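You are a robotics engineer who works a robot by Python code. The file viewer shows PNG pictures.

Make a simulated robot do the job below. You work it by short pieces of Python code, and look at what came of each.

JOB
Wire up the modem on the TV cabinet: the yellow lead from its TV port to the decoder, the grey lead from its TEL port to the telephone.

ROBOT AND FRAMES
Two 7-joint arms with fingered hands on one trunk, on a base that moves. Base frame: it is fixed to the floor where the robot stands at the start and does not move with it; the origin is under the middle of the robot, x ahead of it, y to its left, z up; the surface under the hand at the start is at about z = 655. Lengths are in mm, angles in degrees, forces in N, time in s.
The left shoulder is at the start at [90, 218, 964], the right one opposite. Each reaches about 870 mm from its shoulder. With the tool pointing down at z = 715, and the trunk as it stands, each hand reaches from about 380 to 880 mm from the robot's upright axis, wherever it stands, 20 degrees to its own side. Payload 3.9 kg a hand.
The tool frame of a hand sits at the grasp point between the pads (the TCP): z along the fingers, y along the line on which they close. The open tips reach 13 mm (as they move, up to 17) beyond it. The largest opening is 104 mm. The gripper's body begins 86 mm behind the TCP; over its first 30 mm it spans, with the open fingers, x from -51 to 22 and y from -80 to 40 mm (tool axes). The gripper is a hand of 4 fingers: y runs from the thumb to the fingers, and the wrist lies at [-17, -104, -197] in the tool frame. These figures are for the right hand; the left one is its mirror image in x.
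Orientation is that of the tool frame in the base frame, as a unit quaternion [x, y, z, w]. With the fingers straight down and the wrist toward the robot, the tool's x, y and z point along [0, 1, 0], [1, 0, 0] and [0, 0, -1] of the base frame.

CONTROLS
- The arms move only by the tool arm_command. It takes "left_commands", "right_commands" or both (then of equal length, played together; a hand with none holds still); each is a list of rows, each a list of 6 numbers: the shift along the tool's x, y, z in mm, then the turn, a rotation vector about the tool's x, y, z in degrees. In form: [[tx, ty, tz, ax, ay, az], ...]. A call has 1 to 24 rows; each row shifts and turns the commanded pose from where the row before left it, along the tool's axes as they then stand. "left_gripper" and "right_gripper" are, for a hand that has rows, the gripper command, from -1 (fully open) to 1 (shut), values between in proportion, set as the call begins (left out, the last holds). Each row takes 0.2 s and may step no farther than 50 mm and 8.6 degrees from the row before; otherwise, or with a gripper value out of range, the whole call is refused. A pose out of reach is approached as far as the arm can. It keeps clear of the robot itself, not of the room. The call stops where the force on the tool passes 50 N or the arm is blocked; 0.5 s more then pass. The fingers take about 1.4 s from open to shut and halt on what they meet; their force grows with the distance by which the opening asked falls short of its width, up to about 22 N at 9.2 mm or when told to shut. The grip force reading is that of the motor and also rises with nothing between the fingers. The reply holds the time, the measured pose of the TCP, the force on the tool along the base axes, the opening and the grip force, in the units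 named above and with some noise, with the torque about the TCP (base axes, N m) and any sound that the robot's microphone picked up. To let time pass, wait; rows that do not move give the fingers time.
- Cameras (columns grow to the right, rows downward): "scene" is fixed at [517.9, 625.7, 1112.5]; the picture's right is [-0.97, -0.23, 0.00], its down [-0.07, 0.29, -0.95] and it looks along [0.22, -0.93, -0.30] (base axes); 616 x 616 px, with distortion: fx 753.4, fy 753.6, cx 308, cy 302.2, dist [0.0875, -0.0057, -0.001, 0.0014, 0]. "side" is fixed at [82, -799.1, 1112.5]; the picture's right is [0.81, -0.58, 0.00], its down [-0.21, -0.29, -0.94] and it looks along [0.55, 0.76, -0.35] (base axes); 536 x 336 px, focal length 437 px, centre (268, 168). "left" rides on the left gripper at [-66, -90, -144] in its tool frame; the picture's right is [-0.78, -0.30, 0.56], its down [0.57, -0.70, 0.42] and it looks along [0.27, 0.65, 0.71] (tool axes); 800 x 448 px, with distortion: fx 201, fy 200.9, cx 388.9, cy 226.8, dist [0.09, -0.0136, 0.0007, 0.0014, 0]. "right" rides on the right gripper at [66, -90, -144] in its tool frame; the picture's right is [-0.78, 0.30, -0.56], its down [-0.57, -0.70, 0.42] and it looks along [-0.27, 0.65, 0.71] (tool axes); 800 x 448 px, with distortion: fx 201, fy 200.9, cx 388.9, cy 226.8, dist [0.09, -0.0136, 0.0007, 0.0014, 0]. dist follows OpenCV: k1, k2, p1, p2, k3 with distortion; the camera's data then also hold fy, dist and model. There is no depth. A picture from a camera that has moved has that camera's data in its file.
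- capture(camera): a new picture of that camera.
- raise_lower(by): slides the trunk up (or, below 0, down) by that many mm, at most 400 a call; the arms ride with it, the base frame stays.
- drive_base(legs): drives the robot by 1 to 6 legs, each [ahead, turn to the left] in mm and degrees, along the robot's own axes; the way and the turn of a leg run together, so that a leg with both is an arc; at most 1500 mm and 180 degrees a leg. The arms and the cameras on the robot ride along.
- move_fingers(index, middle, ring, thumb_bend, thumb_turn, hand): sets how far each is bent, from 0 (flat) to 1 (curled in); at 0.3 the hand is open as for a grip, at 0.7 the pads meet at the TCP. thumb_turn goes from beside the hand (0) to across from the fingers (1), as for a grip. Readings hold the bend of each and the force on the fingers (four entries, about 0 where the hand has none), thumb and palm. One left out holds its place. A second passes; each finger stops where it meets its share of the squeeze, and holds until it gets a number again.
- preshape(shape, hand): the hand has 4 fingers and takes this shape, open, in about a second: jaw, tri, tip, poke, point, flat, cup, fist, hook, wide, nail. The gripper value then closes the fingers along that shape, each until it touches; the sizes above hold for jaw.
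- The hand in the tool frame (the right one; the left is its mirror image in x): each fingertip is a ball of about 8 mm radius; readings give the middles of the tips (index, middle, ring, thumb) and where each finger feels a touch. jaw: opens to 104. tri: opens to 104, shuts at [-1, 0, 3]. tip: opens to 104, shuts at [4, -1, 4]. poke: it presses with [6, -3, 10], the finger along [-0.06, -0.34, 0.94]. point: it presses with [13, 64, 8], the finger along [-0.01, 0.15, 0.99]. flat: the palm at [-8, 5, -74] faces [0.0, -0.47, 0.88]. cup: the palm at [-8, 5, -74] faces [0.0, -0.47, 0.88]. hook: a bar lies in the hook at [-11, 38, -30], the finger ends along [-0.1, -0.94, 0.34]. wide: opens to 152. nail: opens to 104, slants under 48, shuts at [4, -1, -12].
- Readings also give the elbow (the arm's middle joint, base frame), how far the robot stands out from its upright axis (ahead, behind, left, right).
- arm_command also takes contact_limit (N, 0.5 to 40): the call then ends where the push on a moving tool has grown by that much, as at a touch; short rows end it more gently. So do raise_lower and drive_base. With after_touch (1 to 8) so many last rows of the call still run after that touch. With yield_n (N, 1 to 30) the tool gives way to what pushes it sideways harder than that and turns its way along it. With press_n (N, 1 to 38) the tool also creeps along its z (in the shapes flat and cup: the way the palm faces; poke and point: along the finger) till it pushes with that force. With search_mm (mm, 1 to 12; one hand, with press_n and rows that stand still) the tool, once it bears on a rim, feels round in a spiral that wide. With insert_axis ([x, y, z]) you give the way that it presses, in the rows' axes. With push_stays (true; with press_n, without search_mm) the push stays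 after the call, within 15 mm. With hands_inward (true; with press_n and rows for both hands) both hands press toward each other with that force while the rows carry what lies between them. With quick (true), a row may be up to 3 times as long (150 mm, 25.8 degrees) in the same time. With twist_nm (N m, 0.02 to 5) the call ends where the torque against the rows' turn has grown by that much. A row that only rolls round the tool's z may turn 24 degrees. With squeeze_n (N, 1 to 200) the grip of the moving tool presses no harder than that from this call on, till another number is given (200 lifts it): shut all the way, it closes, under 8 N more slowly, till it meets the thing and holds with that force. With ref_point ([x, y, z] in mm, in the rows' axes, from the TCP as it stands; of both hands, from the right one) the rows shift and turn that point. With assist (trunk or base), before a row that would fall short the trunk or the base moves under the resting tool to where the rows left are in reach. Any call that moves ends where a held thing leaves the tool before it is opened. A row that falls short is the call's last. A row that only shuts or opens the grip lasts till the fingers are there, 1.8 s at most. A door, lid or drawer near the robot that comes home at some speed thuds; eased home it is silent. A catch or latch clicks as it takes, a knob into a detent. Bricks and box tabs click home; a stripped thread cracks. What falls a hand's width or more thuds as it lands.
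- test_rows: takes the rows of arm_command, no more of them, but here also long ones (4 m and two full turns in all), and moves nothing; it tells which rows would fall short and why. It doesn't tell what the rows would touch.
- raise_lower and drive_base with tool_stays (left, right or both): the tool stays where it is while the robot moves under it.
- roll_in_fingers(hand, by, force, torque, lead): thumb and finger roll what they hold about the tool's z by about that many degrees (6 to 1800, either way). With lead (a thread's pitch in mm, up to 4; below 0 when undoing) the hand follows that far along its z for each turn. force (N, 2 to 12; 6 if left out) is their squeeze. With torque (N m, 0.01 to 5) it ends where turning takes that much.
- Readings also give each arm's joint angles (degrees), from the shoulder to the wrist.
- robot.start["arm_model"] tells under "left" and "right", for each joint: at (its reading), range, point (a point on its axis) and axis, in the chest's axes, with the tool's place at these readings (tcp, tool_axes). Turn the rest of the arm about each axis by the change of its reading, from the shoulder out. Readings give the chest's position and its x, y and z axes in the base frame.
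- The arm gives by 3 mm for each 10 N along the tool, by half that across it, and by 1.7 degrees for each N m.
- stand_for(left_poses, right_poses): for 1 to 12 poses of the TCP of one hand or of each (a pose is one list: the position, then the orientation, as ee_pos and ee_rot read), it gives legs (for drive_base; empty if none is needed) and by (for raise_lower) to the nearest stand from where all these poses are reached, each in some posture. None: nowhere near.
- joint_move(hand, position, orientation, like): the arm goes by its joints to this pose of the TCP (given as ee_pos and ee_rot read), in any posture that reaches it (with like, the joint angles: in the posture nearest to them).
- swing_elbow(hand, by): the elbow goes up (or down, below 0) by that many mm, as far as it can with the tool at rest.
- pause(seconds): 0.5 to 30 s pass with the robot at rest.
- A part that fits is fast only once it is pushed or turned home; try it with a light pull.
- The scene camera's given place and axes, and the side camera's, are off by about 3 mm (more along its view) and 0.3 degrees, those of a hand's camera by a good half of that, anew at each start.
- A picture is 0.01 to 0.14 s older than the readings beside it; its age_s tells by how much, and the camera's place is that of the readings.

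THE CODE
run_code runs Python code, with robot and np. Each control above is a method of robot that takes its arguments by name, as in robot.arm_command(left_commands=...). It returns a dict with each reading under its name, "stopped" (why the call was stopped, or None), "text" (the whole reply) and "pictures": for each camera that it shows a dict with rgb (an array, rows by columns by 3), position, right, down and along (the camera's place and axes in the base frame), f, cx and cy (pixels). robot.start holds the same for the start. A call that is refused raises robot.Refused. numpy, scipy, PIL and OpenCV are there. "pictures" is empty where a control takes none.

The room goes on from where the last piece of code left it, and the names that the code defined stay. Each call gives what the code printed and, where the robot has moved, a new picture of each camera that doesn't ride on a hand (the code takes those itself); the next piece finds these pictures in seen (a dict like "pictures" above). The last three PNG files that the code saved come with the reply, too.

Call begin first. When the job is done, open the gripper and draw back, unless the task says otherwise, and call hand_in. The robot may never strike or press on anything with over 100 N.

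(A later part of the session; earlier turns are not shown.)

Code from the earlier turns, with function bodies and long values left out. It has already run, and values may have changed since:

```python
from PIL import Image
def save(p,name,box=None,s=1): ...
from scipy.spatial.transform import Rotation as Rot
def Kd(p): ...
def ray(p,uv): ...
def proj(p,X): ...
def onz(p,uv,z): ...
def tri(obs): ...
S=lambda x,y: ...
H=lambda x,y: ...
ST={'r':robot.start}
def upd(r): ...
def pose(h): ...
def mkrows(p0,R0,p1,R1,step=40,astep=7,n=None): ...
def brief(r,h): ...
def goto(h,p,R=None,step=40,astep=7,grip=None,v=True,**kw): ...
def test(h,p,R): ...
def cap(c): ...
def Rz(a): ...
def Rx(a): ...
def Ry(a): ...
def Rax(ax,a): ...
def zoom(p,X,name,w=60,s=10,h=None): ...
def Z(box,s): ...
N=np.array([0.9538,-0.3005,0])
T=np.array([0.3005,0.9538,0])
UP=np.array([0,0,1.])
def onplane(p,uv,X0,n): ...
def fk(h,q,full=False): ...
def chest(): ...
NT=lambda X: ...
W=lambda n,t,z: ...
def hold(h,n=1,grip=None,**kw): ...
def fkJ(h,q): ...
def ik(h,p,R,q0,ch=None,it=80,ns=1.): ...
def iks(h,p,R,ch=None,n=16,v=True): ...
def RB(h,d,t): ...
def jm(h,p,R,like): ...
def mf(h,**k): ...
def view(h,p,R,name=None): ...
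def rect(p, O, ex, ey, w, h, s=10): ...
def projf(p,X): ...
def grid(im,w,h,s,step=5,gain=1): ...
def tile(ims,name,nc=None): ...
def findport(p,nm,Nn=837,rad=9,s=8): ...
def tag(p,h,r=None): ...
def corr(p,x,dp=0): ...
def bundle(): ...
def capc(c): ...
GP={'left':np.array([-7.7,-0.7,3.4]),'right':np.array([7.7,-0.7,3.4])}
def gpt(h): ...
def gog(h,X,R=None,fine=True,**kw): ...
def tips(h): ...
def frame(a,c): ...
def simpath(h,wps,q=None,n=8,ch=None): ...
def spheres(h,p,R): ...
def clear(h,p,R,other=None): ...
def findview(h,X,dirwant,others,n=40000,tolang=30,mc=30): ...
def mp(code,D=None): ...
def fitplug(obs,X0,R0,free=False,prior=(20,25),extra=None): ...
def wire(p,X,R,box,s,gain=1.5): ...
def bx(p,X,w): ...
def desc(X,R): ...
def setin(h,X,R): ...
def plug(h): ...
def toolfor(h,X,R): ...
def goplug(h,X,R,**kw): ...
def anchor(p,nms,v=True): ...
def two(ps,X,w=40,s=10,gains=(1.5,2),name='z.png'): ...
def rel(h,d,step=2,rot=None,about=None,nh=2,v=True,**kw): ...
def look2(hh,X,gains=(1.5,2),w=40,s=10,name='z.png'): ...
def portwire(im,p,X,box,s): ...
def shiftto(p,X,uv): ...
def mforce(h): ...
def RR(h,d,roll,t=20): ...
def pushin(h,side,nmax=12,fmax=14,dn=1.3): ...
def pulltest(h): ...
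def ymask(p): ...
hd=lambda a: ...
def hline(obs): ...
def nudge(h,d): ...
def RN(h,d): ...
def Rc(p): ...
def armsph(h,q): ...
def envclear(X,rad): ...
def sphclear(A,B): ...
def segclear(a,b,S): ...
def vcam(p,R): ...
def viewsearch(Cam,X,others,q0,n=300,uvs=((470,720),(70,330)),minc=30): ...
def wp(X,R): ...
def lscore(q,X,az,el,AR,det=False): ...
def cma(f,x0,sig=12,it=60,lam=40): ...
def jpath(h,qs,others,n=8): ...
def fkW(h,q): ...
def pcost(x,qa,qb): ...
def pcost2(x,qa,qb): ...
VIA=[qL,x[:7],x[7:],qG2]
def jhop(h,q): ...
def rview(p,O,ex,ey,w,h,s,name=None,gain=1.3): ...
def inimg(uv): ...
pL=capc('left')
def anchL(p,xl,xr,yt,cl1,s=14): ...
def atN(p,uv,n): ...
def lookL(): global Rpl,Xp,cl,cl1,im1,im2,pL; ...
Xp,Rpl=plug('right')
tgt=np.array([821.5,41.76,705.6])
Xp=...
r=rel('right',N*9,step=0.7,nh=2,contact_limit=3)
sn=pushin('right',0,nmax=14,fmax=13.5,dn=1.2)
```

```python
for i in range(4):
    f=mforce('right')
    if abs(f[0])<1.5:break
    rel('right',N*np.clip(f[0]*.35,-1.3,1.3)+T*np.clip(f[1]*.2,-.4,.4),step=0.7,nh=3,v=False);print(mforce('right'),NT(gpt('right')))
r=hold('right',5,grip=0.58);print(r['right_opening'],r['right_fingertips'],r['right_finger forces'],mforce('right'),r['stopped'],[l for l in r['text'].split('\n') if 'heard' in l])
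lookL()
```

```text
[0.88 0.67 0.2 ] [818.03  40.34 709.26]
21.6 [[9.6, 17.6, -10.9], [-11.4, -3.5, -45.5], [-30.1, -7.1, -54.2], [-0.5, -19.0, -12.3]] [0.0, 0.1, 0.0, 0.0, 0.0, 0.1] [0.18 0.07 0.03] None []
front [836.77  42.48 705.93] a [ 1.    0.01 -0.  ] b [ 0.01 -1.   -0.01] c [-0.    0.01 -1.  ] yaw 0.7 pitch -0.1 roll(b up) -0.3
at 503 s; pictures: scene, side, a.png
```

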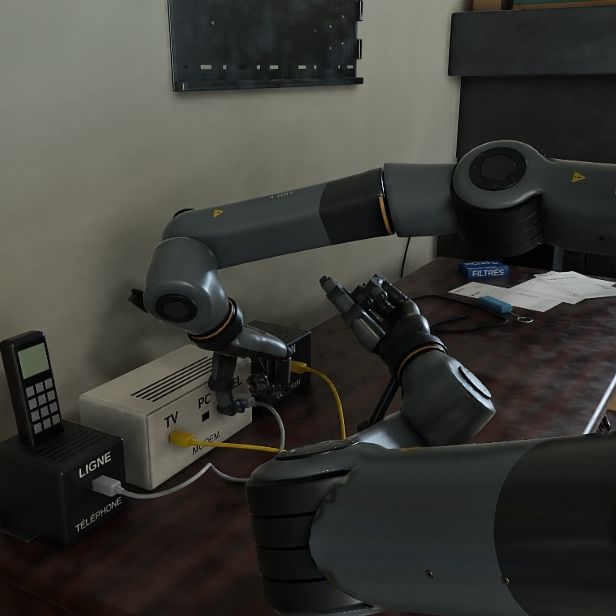

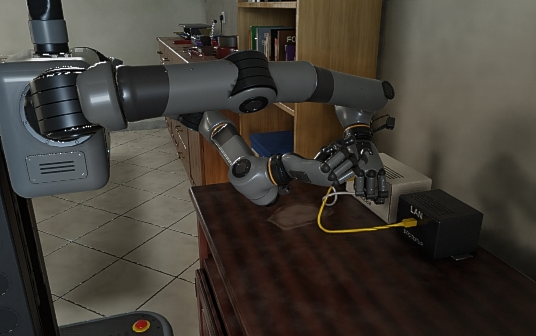

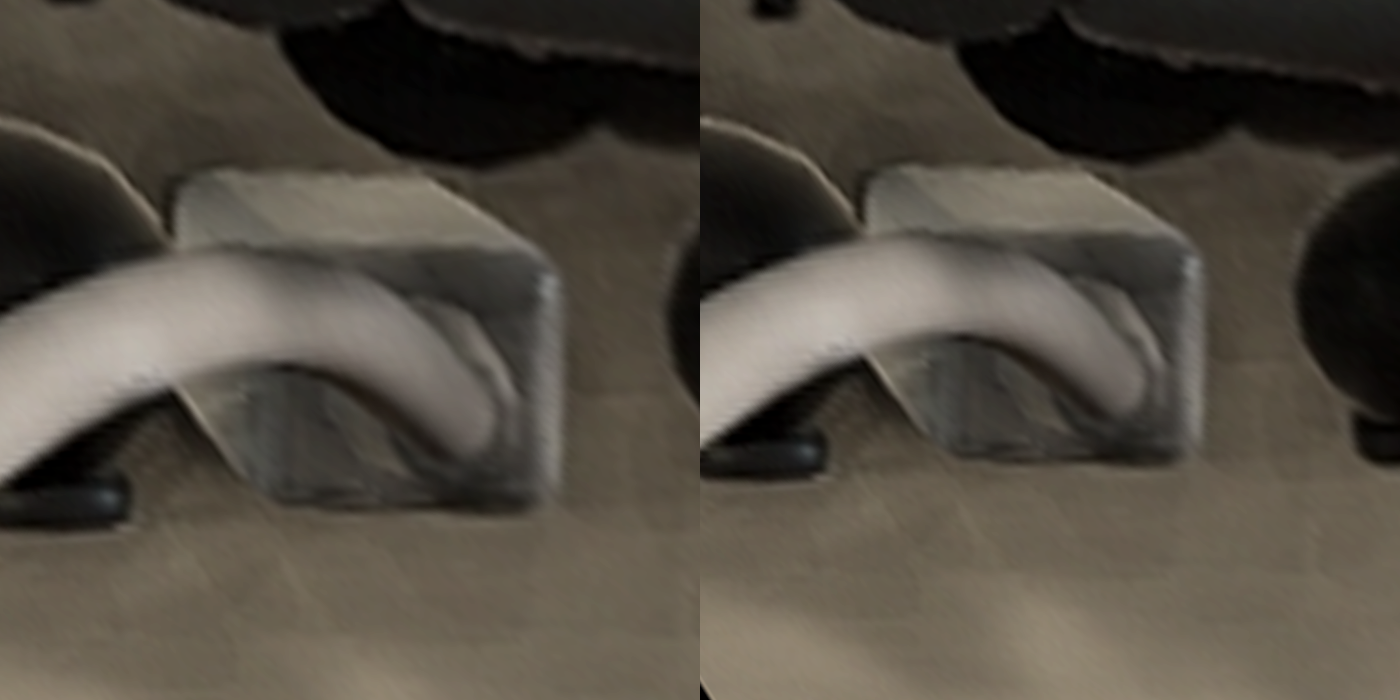

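```python
r=rel('right',UP*20-N*4,step=3,contact_limit=3)
if not r['stopped']:r=rel('right',UP*35-N*15,step=5,contact_limit=3)
q=np.array(ST['r']['right_joint angles']);qL=np.array(ST['r']['left_joint angles']);AR=[armsph('right',q)];print(q,'arm clear',sphclear(AR[0],armsph('left',qL)))
lookL();save(pL,'b.png')
pa,Ra=fkW('left',VIA[2]+(VIA[3]-VIA[2])*.5)
p0,R0=pose('left');qq=qL
for s in (.1,.25,.5,.75,1):
    qq=ik('left',p0+(pa-p0)*s,R0@Rot.from_rotvec(Rot.from_matrix(R0.T@Ra).as_rotvec()*s).as_matrix(),qq,ns=.1)[0];jpath('left',[qq,qq],AR,1)
```

```text
right t 504.8 F(NTZ) [-0.39 -0.44  1.  ] ff [0.0, 0.0, 0.1, 0.1, 0.1, 0.0] stop None G [814.02  40.05 730.47]
right t 507.1 F(NTZ) [-0.62  0.64  0.  ] ff [0.0, 0.0, 0.0, 0.0, 0.0, 0.0] stop None G [800.74  40.59 765.37]
[ 102.8   30.5 -113.2   44.5  -82.   102.5  -49.3] arm clear 17.08858813302914
front [819.39  42.69 762.17] a [ 1.    0.01 -0.  ] b [ 0.01 -1.   -0.  ] c [-0.  0. -1.] yaw 0.7 pitch -0.0 roll(b up) -0.2
[ 68.  10. -86.  76. -59. -54.   3.] env 63 arm 31 cab 28 tcp [715. -32. 857.] el [495. 408. 839.] wr [533.  72. 781.]

[ 67.  10. -86.  79. -59. -51.  -2.] env 69 arm 55 cab 41 tcp [693. -45. 859.] el [494. 411. 834.] wr [518.  72. 785.]

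[ 67.  10. -86.  84. -58. -47.  -9.] env 80 arm 92 cab 65 tcp [655. -67. 860.] el [493. 412. 833.] wr [493.  71. 793.]

[ 67.  10. -86.  88. -55. -43. -17.] env 90 arm 96 cab 88 tcp [618. -89. 862.] el [493. 410. 834.] wr [471.  69. 803.]

[ 69.   9. -87.  91. -50. -40. -25.] env 102 arm 85 cab 113 tcp [ 580. -110.  864.] el [495. 403. 839.] wr [449.  64. 816.]
at 507 s; pictures: scene, side, a.png, b.png
```

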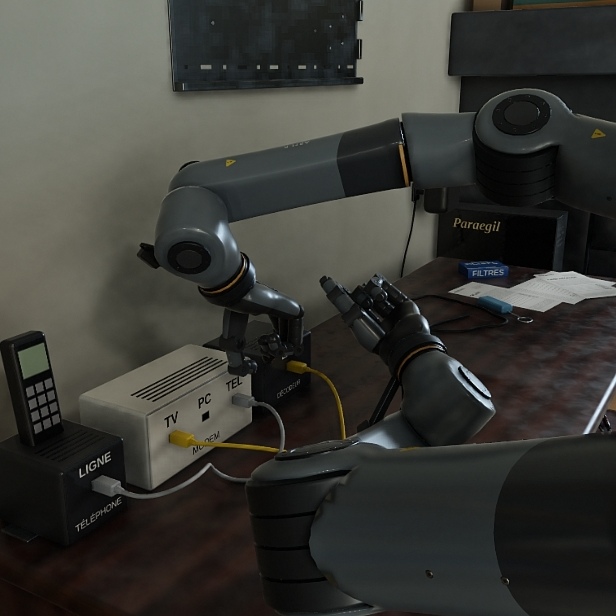

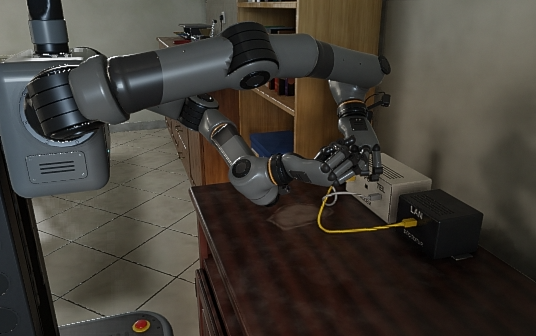

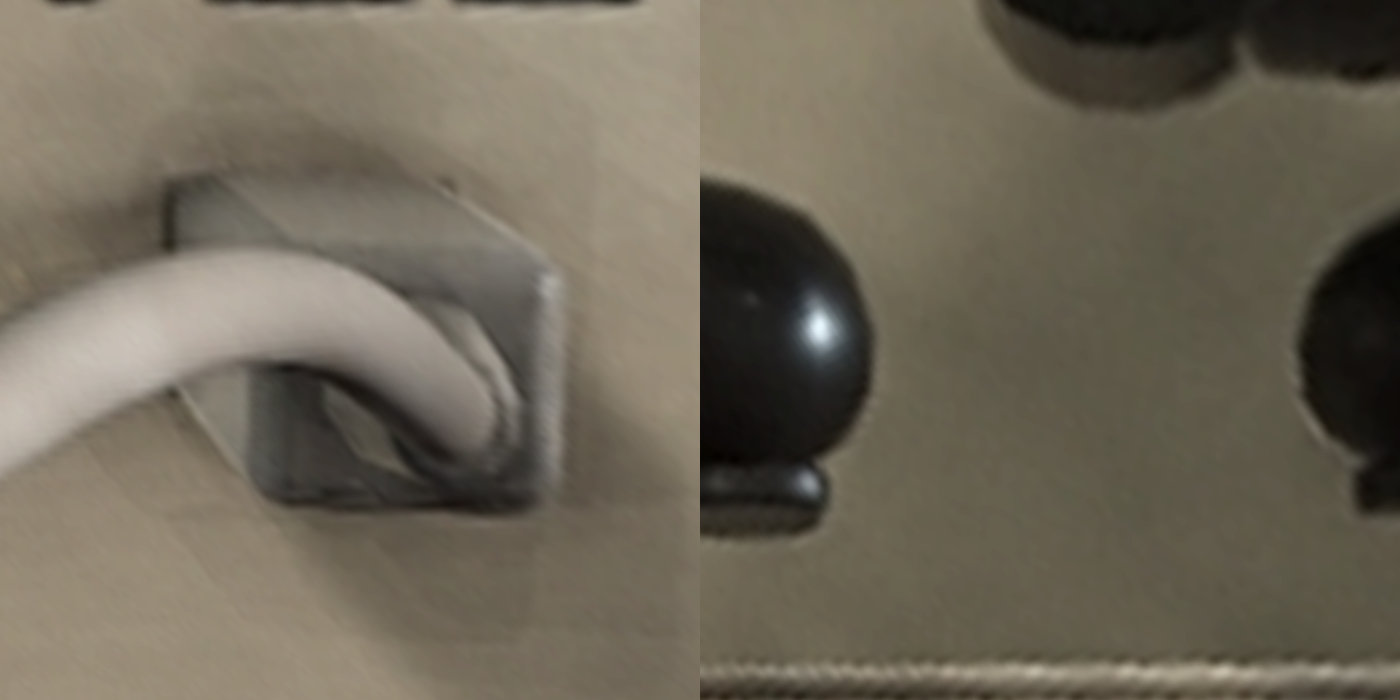

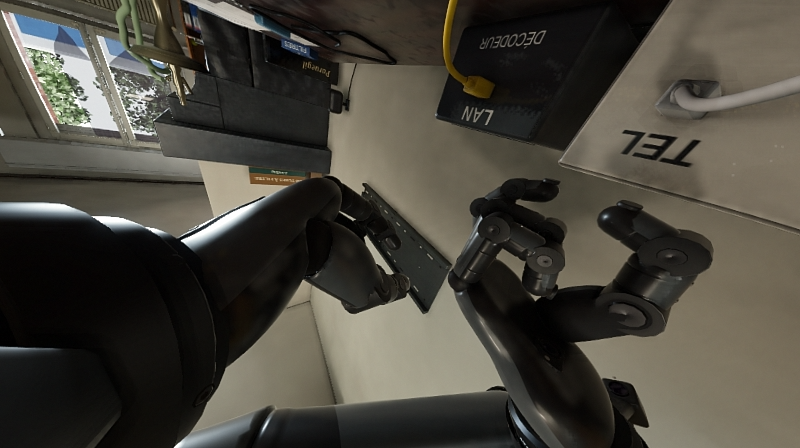

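```python
r=goto('left',pa,Ra,step=15,astep=3,contact_limit=5)
AL=armsph('left',np.array(ST['r']['left_joint angles']))
# right hand up and back a little, fingers still down
Xr=W(760,20,810);Rr=RB('right',Rz(-25)@N,15)
simpath('right',[(Xr,Rr)])
qr=ik('right',Xr-Rr@GP['right'],Rr,ST['r']['right_joint angles'],ns=.2)[0];print('clear',sphclear(armsph('right',qr),AL),envclear(*armsph('right',qr)))
if not r['stopped']:r=gog('right',Xr,Rr,fine=False,step=12,astep=3,contact_limit=4)
qL=np.array(ST['r']['left_joint angles']);AR=[armsph('right',np.array(ST['r']['right_joint angles']))]
jpath('left',[qL,[75,25,-90,110,-55,-15,-45],[63,55,-86,117,-54,-7,-70],[60,85,-82,125,-64,0,-86]],AR,3)
```

```text
left t 514.4 pos [519.8, -279.6, 863.1] F [-0.6, 0.0, 1.0] T [0.0, 0.0, -0.01] open 25.3 gf 0.1 stop None
[ 110.   44. -113.   68.  -84.  101.  -24.] minmargin 13 err 0.0 elbow [ 491.  -67. 1083.] wrist [742. 143. 982.]
clear 123.38113503514165 71.6940236730596
right t 517.4 pos [727.6, -209.9, 796.5] F [0.0, -0.1, -0.4] T [0.03, 0.03, 0.0] open 21.6 gf 0.1 stop None
  G [ 729.11 -209.85  809.74] NT [758.48  18.94 809.74]
[ 77.  15. -93.  97. -50. -35. -26.] env 114 arm 124 cab 129 tcp [ 543. -107.  866.] el [512. 422. 887.] wr [446.  90. 828.]
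[ 76.  20. -91. 104. -52. -25. -36.] env 120 arm 120 cab 150 tcp [501. -97. 867.] el [513. 448. 890.] wr [441. 116. 839.]
[ 75.  25. -90. 110. -55. -15. -45.] env 121 arm 102 cab 177 tcp [454. -79. 866.] el [512. 474. 892.] wr [433. 142. 850.]

[ 71.  35. -89. 112. -55. -12. -53.] env 108 arm 119 cab 145 tcp [511. -31. 851.] el [500. 527. 890.] wr [470. 188. 844.]
[ 67.  45. -87. 115. -54. -10. -62.] env 93 arm 103 cab 92 tcp [557.  24. 831.] el [479. 577. 891.] wr [497. 239. 836.]
[ 63.  55. -86. 117. -54.  -7. -70.] env 76 arm 97 cab 66 tcp [591.  84. 809.] el [450. 623. 897.] wr [515. 293. 828.]

[ 62.  65. -85. 120. -57.  -5. -75.] env 75 arm 111 cab 93 tcp [611. 138. 807.] el [422. 658. 920.] wr [523. 341. 836.]
[ 61.  75. -83. 122. -61.  -2. -81.] env 77 arm 132 cab 92 tcp [623. 192. 805.] el [387. 687. 944.] wr [524. 387. 847.]
[ 60.  85. -82. 125. -64.   0. -86.] env 83 arm 154 cab 106 tcp [628. 245. 803.] el [349. 707. 970.] wr [518. 430. 860.]
at 517 s; pictures: scene, side
```

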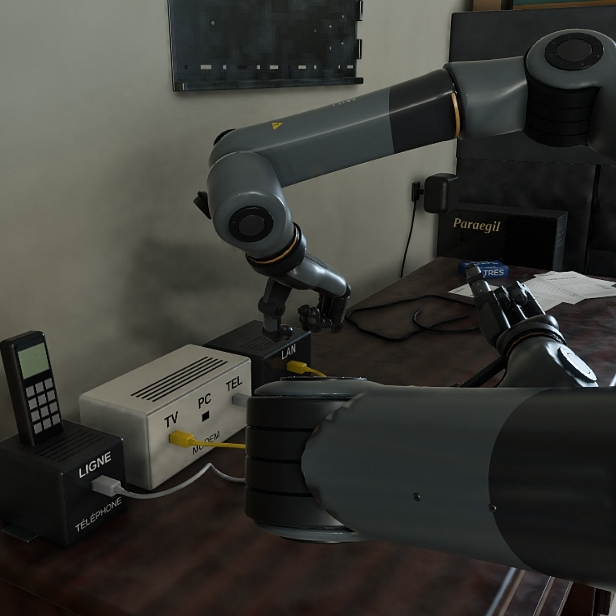

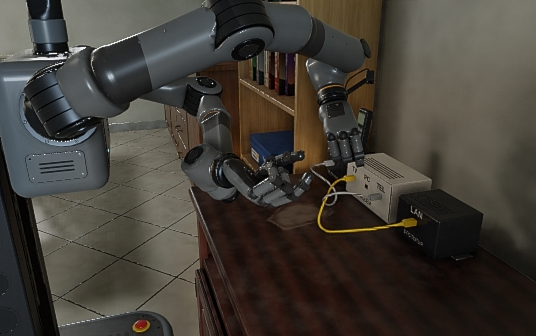

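```python
r=upd(robot.drive_base(legs=[[-150,0]],contact_limit=8));print(r['stopped'],r['robot x, y, heading'],r['left_force'],r['right_force'])
r=upd(robot.arm_command(right_commands=[[0]*6]*6,right_gripper=-1));print(r['stopped'],r['right_opening'])
r=upd(robot.preshape(shape='jaw',hand='left'));print(r['stopped'],r['left_opening'],r['left_force'],r['left_finger forces'])
r=upd(robot.pause(seconds=3));print([l for l in r['text'].split('\n') if 'heard' in l or 'stops so far' in l])
pS=capc('scene');pR=capc('right');pD=capc('side')
Image.fromarray(np.clip(pS['rgb']*1.5,0,255).astype(np.uint8)).crop((0,310,380,560)).resize((1140,750),Image.LANCZOS).save('a.png')
Image.fromarray(np.clip(pR['rgb']*1.4,0,255).astype(np.uint8)).crop((0,60,420,448)).resize((1050,970),Image.LANCZOS).save('b.png')
Image.fromarray(np.clip(pD['rgb']*1.3,0,255).astype(np.uint8)).crop((280,100,500,270)).resize((1100,850),Image.LANCZOS).save('c.png')
print(findport(pS,'PC',837.8))
```

```text
None [62.3, 212.3, -17.3] [0.3, 0.7, 0.1] [0.4, 0.0, 0.1]
None 98.9
None 92.4 [-1.0, 0.0, -0.2] [0.0, 0.1, 0.1, 0.0, 0.0, 0.0]
['stops so far: 1']
(array([205.14, 415.84]), 0.9917014837265015, array([837.83, 101.63, 705.62]))
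at 531 s; pictures: scene, side, a.png, b.png, c.png
```

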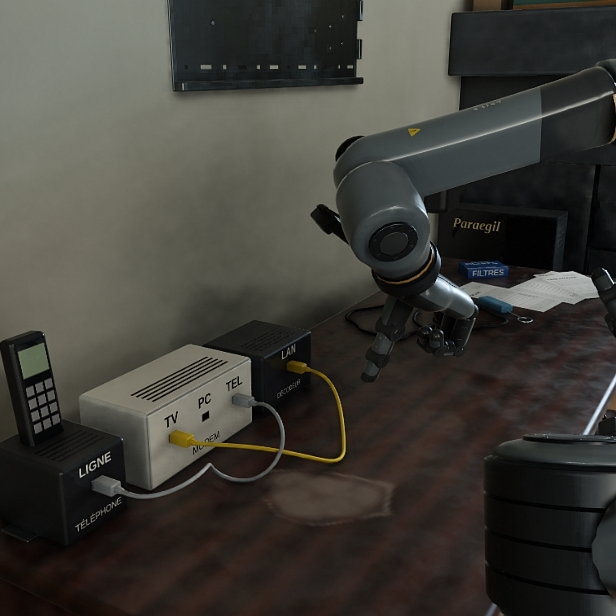

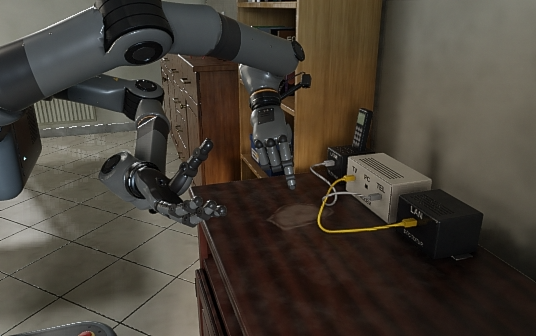

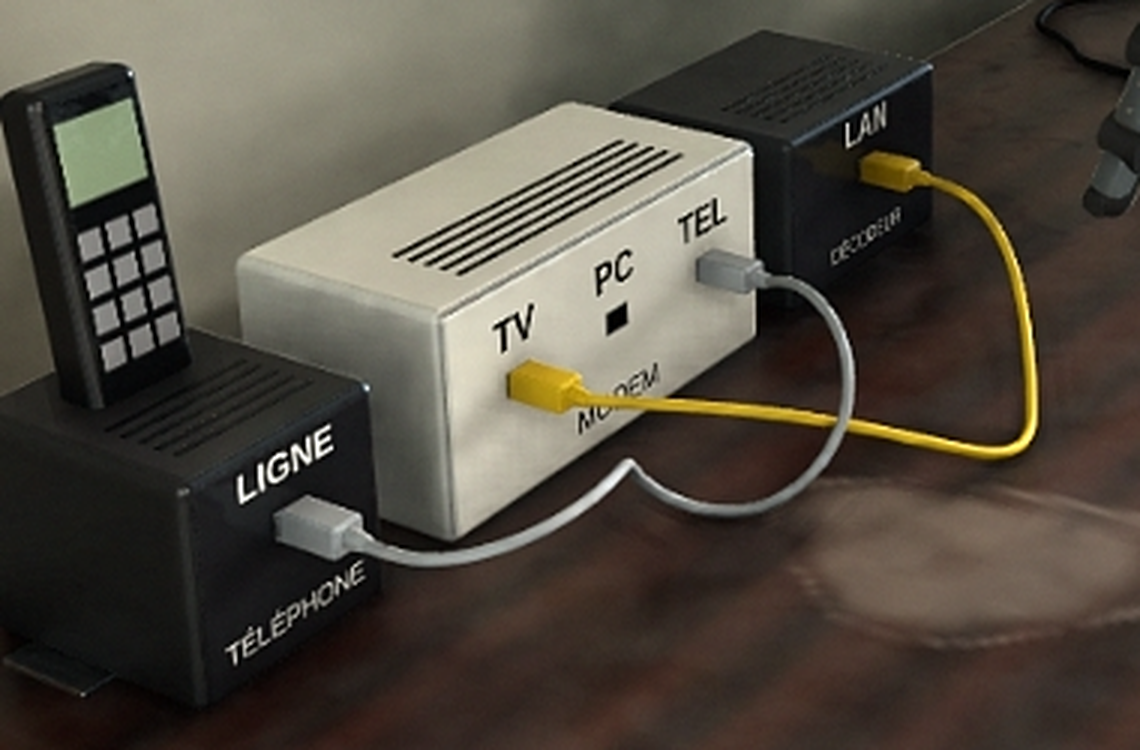

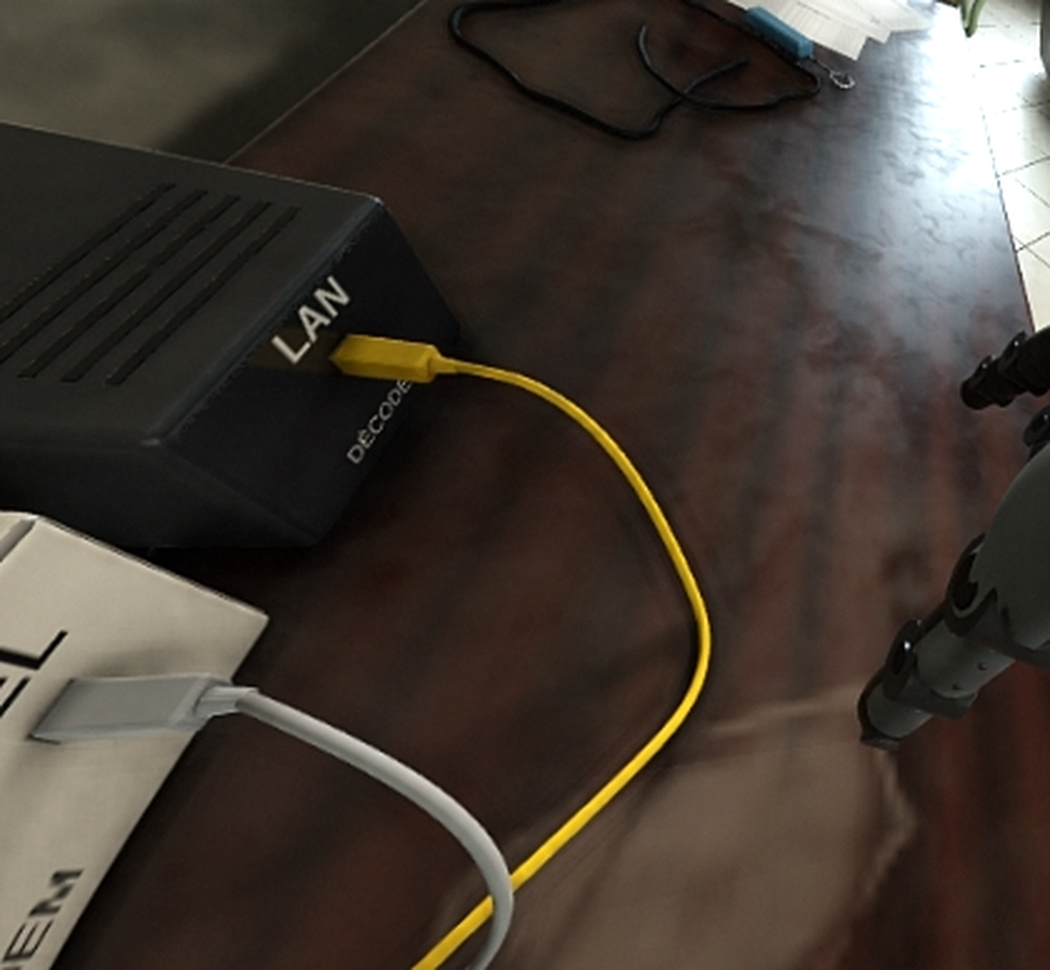

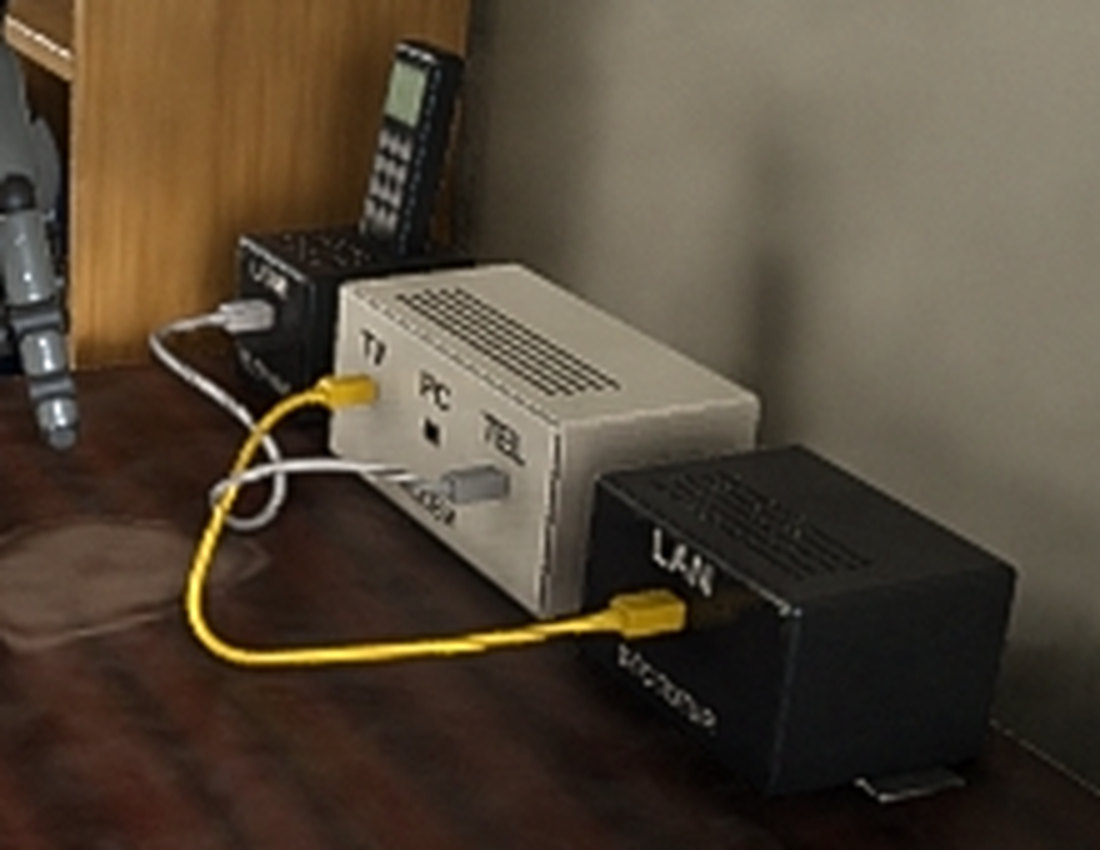

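Request:
hand_in()

```text
Handed in.
```

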